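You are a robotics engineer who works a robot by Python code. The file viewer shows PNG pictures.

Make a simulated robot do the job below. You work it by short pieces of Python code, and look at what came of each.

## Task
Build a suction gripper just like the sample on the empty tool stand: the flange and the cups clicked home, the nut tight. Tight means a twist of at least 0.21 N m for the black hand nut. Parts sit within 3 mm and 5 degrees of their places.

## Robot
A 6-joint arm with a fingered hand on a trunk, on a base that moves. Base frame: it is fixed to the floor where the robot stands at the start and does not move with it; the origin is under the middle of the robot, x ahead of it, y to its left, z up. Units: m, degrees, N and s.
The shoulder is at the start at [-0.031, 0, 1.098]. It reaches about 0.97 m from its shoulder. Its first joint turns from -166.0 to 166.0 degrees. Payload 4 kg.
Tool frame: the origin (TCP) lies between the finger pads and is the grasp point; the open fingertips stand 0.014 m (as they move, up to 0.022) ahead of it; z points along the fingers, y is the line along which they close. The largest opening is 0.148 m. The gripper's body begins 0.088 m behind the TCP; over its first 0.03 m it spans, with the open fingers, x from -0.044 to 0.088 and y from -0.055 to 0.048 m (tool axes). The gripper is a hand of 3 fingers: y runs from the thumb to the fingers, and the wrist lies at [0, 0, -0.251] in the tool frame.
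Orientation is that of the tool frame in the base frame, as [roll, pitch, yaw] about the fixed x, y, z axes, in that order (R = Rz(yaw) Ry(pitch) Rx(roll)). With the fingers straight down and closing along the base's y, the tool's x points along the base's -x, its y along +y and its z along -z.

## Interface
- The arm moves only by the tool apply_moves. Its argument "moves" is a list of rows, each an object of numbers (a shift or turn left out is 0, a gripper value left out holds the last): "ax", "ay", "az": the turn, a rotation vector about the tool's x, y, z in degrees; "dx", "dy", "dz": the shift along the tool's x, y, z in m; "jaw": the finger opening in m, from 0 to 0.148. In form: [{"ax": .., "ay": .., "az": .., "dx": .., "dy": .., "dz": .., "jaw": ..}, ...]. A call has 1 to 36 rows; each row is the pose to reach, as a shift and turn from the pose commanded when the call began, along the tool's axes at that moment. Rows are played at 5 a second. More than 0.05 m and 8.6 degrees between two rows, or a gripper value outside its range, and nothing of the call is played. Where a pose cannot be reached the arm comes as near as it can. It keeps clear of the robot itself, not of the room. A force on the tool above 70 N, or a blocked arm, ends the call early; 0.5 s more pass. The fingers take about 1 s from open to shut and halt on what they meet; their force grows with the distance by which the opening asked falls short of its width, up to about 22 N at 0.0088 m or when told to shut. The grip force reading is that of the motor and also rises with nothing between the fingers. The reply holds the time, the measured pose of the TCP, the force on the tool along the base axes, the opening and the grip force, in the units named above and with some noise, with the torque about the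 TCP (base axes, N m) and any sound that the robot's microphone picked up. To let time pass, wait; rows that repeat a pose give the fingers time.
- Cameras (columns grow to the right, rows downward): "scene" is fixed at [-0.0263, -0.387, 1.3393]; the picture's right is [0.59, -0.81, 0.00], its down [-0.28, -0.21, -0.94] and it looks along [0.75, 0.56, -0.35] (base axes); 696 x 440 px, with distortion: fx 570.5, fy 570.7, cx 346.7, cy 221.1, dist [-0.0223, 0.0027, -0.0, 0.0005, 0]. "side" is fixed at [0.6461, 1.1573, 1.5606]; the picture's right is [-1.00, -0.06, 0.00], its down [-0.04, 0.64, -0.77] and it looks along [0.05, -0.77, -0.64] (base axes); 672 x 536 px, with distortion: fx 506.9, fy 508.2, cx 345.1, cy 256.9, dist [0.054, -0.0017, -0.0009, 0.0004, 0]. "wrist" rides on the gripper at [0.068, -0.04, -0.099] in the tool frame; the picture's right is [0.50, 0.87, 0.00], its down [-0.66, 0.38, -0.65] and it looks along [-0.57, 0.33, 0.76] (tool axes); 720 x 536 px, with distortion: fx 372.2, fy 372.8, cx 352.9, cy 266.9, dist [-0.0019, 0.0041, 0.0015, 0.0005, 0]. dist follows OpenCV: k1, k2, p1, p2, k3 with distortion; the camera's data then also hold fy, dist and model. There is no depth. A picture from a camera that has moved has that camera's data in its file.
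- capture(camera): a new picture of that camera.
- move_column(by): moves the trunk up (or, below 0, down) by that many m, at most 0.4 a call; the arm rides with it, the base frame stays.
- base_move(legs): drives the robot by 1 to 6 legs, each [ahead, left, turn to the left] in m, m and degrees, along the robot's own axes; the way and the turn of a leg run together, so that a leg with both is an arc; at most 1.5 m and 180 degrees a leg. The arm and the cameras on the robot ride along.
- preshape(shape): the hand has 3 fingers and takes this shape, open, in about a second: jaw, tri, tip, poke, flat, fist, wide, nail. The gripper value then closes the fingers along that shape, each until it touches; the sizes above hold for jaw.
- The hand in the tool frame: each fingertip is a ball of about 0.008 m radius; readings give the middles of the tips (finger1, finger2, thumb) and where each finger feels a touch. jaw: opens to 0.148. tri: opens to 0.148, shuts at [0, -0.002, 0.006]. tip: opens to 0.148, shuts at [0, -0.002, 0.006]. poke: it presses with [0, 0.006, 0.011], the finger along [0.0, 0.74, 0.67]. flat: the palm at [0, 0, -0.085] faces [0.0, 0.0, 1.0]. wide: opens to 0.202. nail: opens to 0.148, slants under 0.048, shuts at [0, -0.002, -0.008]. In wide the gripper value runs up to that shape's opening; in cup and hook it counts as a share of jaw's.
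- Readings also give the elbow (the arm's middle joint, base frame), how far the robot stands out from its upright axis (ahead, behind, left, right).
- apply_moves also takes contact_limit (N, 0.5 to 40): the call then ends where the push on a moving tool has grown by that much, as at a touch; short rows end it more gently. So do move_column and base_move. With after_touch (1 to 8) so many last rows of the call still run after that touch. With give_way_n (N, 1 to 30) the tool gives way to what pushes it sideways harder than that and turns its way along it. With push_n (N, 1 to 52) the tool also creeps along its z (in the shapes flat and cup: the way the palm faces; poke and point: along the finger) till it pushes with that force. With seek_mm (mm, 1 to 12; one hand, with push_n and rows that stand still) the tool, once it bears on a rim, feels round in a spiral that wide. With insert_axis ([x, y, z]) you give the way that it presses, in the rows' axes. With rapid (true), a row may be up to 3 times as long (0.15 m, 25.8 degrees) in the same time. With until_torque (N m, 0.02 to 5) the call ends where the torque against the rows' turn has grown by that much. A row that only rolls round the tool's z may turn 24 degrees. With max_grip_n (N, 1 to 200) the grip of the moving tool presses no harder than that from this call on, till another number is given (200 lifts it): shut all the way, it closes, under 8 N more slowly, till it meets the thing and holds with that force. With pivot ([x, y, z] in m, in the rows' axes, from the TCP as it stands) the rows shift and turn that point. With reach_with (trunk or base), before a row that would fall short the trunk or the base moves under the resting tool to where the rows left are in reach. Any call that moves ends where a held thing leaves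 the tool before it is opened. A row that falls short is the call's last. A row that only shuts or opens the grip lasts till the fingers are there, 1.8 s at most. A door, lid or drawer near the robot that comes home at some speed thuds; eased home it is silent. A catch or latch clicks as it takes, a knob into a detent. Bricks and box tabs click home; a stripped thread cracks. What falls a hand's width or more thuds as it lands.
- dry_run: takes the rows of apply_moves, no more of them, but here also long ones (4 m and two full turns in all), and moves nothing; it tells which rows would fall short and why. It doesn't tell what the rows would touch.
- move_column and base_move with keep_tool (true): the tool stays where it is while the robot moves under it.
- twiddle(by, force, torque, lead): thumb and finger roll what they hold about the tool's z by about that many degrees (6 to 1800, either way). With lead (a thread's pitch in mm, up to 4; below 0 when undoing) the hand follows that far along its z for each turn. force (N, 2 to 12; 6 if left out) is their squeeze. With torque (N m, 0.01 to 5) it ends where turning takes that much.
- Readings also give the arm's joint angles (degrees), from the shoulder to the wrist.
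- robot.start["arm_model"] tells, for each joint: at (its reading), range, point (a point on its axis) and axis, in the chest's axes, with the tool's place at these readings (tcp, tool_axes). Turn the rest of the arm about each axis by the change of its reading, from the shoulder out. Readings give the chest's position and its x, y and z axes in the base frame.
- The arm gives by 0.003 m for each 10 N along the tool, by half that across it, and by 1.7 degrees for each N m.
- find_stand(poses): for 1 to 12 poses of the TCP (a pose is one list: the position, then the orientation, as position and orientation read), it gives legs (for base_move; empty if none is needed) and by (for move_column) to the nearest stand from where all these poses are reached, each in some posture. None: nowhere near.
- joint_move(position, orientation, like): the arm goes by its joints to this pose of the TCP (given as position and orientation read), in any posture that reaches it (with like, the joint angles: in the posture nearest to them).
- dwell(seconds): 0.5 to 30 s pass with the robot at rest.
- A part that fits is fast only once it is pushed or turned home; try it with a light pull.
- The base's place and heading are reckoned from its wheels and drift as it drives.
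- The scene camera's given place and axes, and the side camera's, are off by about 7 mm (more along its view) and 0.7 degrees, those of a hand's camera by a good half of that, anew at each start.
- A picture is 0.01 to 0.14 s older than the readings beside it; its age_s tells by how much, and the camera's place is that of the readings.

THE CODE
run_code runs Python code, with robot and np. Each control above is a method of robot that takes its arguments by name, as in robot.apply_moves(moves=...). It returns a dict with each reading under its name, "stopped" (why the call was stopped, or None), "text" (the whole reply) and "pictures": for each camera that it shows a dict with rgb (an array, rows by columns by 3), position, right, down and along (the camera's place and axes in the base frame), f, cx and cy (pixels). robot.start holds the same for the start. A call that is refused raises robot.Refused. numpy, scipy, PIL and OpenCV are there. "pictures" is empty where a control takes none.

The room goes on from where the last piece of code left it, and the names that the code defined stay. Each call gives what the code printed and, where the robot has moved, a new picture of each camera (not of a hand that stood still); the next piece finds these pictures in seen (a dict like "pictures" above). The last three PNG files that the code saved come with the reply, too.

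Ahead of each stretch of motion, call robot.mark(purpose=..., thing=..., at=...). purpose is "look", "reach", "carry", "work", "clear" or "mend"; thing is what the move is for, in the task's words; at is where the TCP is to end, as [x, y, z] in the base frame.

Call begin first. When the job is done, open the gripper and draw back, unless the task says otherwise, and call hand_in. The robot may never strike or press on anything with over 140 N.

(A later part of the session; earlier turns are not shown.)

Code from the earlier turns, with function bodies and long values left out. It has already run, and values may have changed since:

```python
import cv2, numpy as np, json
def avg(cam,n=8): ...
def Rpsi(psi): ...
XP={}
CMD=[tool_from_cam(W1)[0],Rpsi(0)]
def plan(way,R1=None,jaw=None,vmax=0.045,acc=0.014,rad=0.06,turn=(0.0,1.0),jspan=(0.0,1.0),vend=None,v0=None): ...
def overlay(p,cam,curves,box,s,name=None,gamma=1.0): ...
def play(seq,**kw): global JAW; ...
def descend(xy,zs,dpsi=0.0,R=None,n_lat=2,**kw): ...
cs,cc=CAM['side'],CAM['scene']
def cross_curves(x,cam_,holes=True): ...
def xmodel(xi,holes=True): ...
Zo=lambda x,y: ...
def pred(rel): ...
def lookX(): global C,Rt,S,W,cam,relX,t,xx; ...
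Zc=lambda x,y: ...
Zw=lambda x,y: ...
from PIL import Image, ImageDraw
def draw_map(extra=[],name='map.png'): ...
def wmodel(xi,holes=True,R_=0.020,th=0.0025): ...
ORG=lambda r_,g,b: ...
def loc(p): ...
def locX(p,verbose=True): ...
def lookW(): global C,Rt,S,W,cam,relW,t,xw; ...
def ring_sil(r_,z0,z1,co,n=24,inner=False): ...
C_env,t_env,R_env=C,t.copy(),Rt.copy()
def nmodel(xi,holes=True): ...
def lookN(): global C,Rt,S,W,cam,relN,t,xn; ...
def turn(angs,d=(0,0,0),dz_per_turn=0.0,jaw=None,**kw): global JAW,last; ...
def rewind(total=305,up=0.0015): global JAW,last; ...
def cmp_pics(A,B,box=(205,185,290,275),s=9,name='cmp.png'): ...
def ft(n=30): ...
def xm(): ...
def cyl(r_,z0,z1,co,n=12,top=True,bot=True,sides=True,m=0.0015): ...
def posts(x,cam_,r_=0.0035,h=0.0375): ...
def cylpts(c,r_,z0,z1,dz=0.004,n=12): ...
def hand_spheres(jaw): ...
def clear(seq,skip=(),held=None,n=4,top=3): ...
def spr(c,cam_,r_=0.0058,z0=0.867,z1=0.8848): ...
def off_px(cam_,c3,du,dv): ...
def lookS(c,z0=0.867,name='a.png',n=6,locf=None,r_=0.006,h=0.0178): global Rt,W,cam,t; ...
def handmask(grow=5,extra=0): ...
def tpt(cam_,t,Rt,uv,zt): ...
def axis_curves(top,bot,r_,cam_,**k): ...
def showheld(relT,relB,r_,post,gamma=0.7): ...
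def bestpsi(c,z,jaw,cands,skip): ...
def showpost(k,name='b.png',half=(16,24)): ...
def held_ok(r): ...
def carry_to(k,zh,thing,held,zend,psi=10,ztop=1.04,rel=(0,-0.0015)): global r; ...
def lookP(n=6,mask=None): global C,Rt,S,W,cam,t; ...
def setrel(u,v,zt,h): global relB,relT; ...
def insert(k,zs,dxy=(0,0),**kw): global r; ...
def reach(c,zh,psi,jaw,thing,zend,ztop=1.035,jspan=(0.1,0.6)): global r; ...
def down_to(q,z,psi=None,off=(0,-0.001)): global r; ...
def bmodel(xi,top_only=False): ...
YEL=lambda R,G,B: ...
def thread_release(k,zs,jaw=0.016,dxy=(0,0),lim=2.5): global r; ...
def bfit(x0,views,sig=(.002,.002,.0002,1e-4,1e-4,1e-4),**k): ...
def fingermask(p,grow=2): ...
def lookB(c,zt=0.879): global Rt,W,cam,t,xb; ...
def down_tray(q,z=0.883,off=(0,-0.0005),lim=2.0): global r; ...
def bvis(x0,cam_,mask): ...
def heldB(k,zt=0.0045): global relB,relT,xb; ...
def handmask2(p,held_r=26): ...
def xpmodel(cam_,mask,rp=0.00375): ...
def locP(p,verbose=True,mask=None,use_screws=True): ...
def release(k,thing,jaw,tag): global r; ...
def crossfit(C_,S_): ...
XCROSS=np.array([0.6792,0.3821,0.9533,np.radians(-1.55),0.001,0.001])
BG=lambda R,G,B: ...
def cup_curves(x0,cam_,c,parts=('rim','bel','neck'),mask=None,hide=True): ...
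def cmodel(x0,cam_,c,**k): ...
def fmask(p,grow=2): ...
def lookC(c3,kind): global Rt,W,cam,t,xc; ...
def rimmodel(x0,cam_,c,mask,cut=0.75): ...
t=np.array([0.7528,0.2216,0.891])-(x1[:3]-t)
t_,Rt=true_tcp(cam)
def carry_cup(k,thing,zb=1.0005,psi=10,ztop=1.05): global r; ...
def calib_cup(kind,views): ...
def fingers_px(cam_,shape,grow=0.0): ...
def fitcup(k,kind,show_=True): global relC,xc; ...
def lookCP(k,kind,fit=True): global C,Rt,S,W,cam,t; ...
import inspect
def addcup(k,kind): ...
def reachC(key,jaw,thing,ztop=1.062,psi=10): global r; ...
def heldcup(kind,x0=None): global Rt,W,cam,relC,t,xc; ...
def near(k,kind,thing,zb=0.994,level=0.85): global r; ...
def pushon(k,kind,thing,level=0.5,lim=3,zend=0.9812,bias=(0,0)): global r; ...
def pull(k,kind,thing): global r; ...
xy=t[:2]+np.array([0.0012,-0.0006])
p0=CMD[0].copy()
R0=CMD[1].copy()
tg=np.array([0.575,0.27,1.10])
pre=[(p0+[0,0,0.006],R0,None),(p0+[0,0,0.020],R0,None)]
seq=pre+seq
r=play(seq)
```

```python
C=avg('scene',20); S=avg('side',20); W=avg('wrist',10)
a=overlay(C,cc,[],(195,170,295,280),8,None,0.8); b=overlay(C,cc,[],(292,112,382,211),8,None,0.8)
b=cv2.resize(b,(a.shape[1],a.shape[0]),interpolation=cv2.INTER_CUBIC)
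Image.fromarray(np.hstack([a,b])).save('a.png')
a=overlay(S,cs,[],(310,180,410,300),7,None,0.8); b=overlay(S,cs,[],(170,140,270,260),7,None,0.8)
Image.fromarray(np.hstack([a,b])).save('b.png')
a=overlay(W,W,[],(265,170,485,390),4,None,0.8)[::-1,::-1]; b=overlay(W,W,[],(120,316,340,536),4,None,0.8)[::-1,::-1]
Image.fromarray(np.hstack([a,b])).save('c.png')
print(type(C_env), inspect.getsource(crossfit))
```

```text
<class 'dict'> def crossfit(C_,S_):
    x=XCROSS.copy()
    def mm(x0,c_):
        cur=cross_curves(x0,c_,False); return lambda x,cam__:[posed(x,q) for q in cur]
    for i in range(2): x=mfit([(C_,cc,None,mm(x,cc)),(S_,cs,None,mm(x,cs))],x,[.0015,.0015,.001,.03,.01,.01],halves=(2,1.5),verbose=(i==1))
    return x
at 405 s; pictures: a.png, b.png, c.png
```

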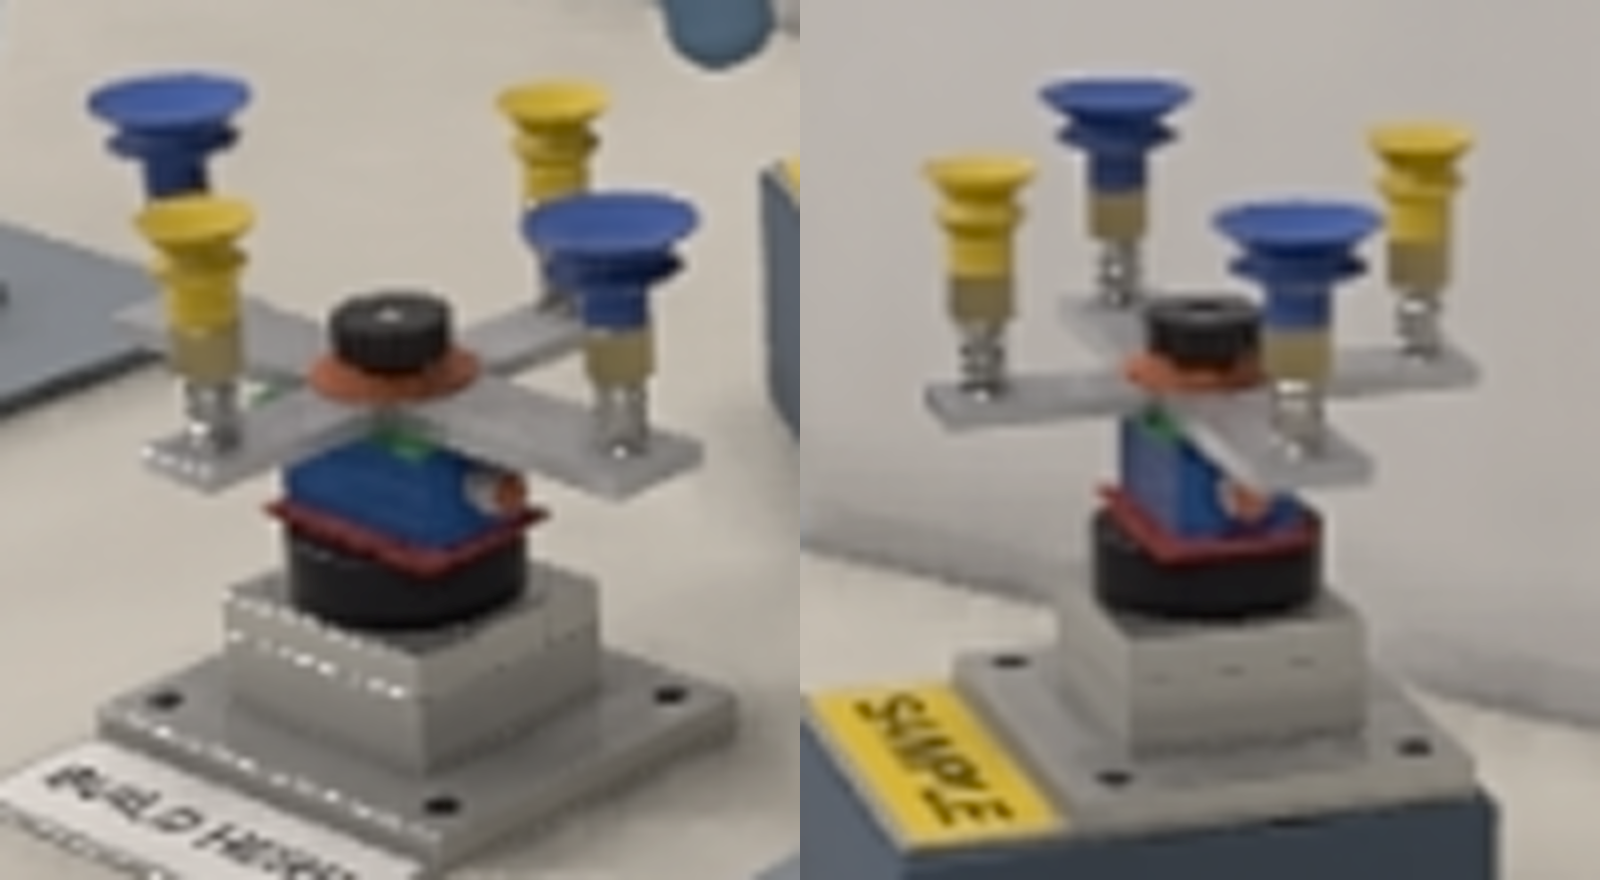

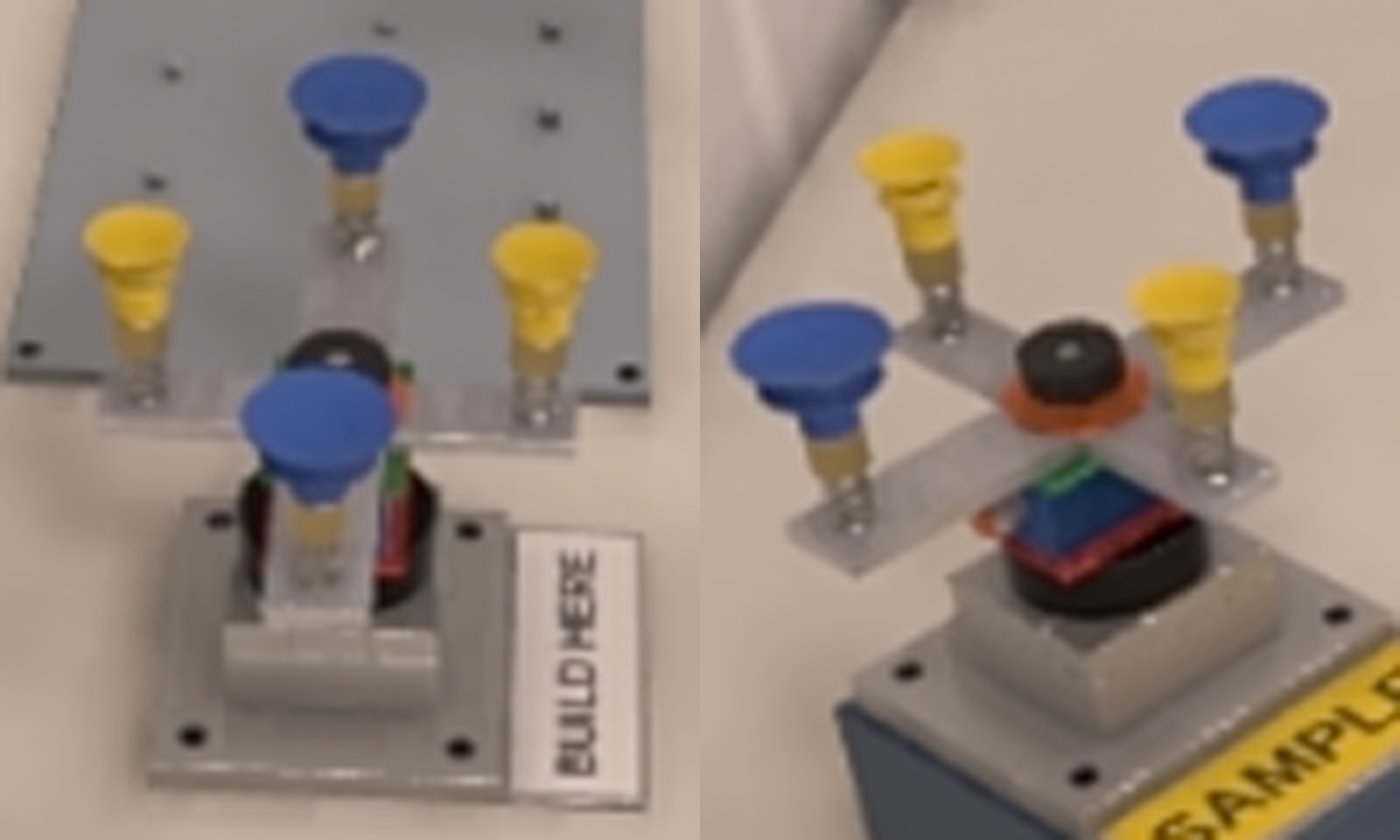

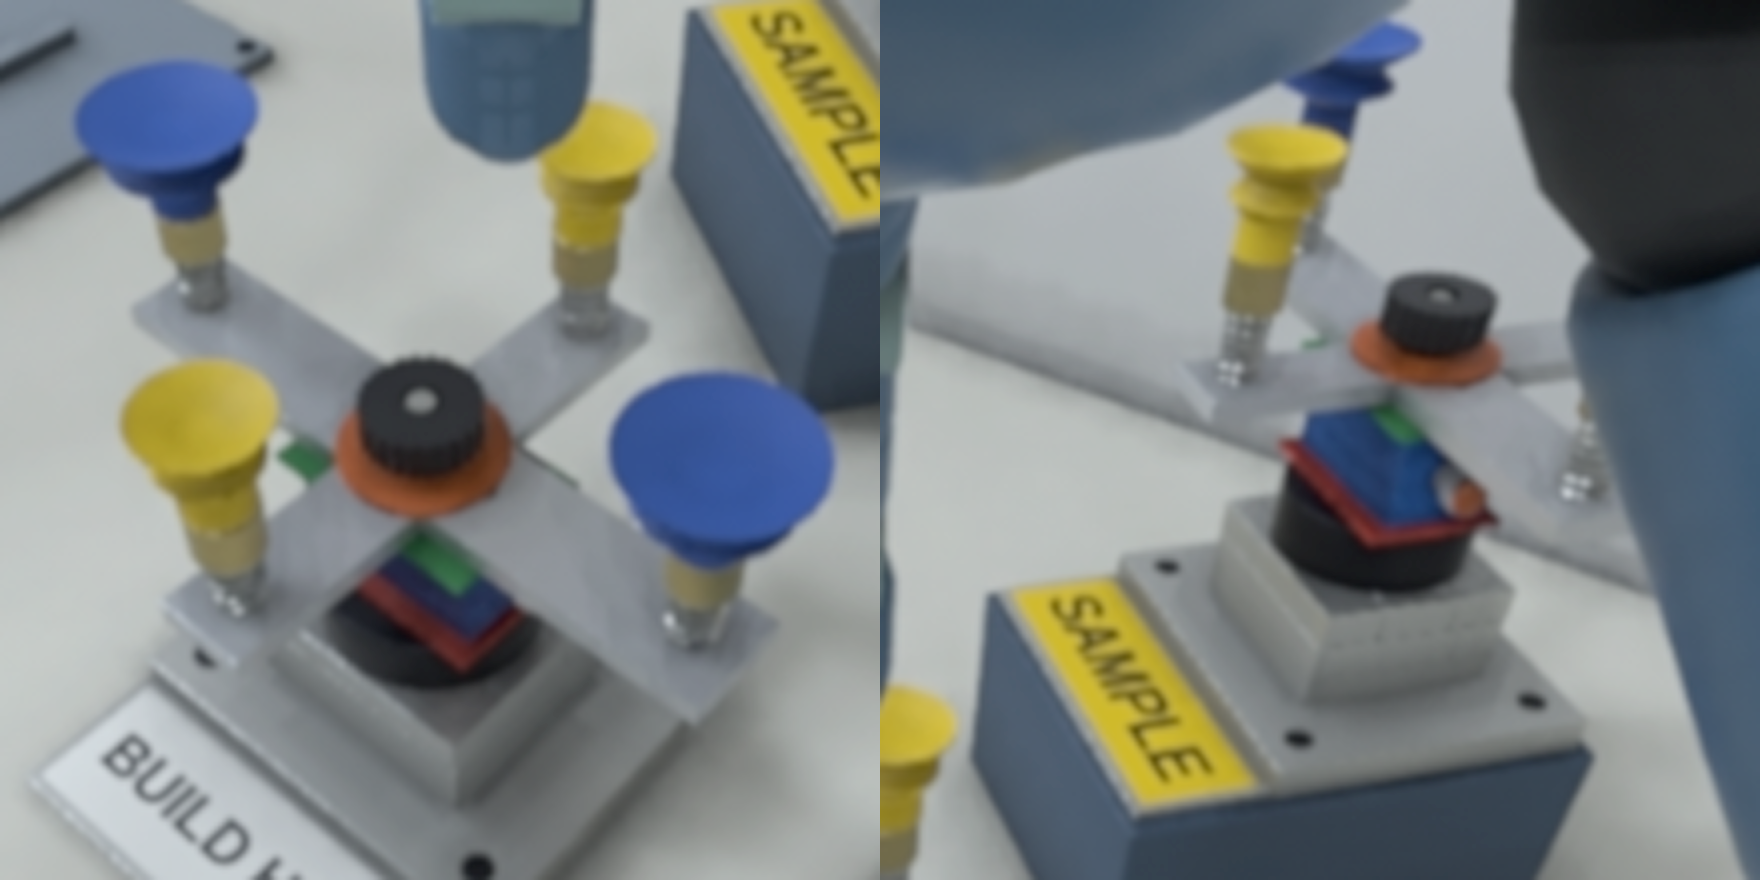

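```python
x=crossfit(C,S); print('cross now',x[:3].round(4),np.degrees(x[3:]).round(2),'ref',XCROSS[:3].round(4))
def shift(A,B,box):
    g=lambda P:cv2.cvtColor(np.asarray(P['rgb'],np.float32),cv2.COLOR_RGB2GRAY)[box[1]:box[3],box[0]:box[2]]
    wm=np.eye(2,3,dtype=np.float32); cc_,wm=cv2.findTransformECC(g(A),g(B),wm,cv2.MOTION_TRANSLATION,(3,200,1e-6),None,1); return wm[:,2].round(3),round(cc_,3)
print('flange px shift',shift(C_env,C,(228,234,264,252)),'stand',shift(C_env,C,(215,255,280,275)),'sample',shift(C_env,C,(303,118,372,200)))
P0=robot.start['pictures']
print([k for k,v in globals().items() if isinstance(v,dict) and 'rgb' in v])
print({k:np.round(v,3).tolist() for k,v in XP.items() if 'bl' in k.lower()})
Image.fromarray(cv2.resize(np.asarray(P0['side']['rgb'])[330:520,190:430],None,fx=6,fy=6,interpolation=cv2.INTER_CUBIC)).save('a.png')
Image.fromarray(cv2.resize(np.asarray(P0['scene']['rgb']),None,fx=2,fy=2,interpolation=cv2.INTER_CUBIC)).save('b.png')
```

```text
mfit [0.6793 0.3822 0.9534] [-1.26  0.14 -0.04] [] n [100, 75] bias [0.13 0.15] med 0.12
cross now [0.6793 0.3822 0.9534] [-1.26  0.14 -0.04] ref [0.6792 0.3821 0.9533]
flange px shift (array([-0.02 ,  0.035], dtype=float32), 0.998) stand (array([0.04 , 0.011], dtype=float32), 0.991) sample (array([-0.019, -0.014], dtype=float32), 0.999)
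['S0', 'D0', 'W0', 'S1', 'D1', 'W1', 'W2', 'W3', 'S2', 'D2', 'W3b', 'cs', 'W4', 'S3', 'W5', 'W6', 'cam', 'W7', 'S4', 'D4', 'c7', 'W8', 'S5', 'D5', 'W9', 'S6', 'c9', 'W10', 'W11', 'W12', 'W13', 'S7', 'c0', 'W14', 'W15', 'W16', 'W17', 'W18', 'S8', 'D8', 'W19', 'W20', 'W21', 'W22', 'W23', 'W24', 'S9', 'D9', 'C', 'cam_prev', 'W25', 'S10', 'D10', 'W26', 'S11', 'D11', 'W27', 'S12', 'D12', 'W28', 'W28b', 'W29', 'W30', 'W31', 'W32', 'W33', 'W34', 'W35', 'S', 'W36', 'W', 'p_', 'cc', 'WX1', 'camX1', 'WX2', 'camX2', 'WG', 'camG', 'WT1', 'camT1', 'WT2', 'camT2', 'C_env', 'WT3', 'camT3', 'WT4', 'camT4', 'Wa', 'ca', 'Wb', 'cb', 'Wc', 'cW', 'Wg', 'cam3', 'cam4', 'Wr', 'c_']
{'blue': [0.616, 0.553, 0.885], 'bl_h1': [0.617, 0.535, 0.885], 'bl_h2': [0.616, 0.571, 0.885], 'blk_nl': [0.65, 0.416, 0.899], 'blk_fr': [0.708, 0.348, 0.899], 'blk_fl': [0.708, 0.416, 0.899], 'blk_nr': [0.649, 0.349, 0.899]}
at 405 s; pictures: a.png, b.png
```

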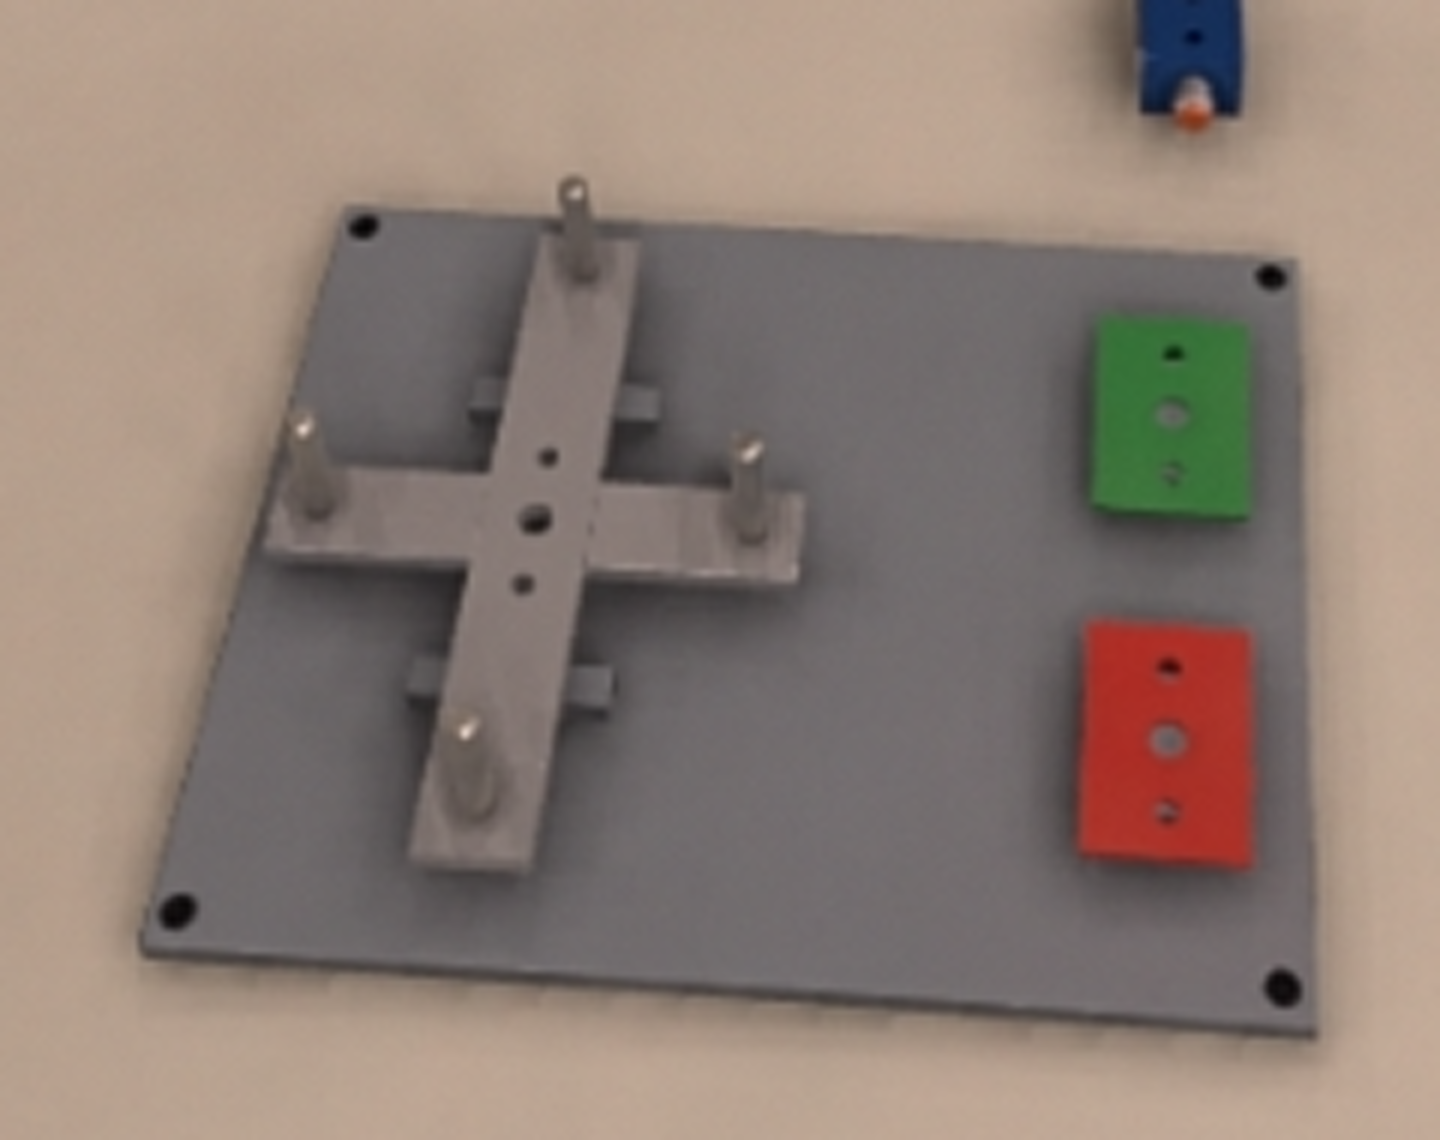

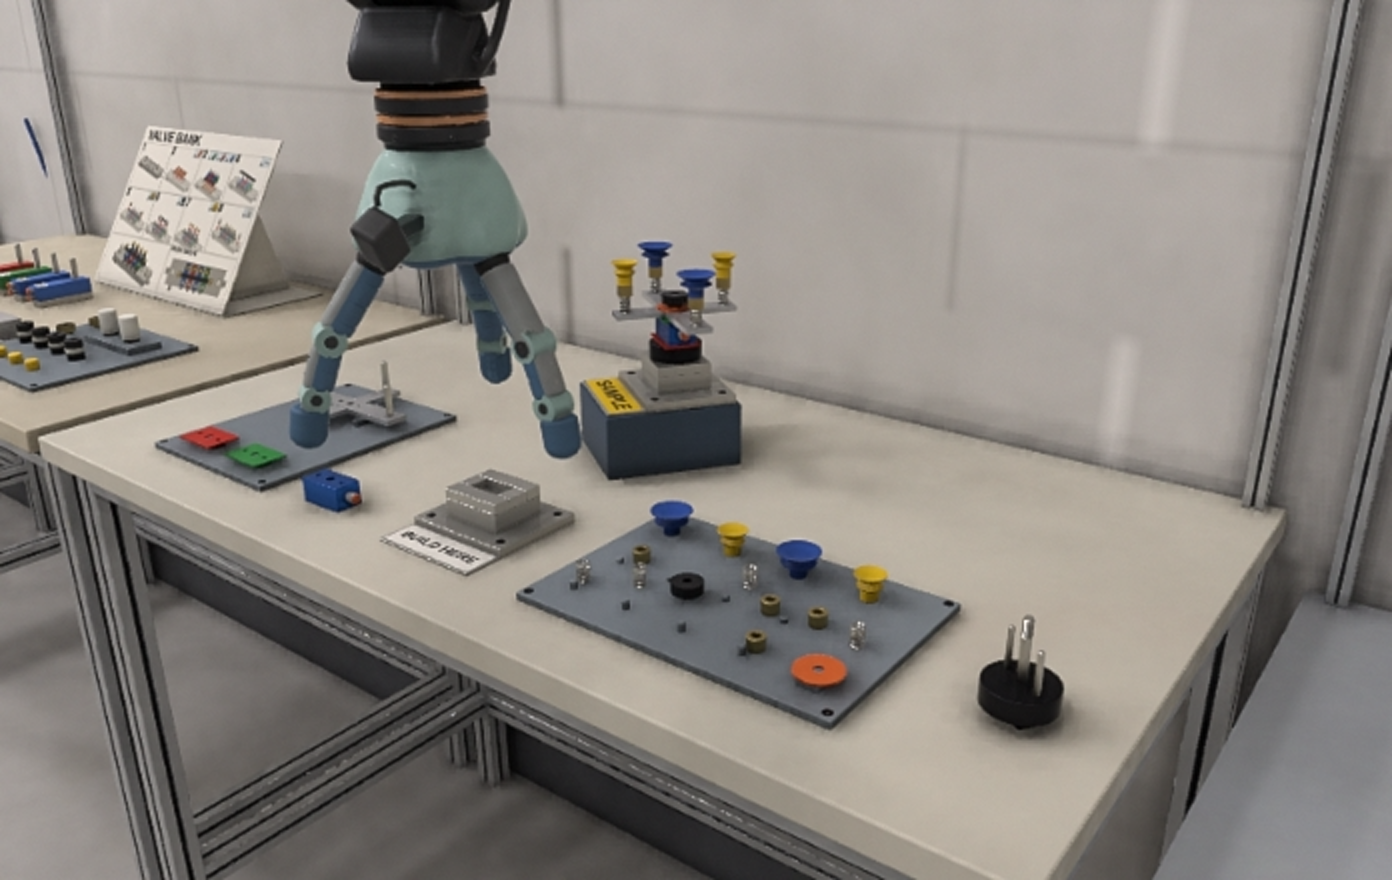

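Request:
hand_in()

```text
Handed in.
```

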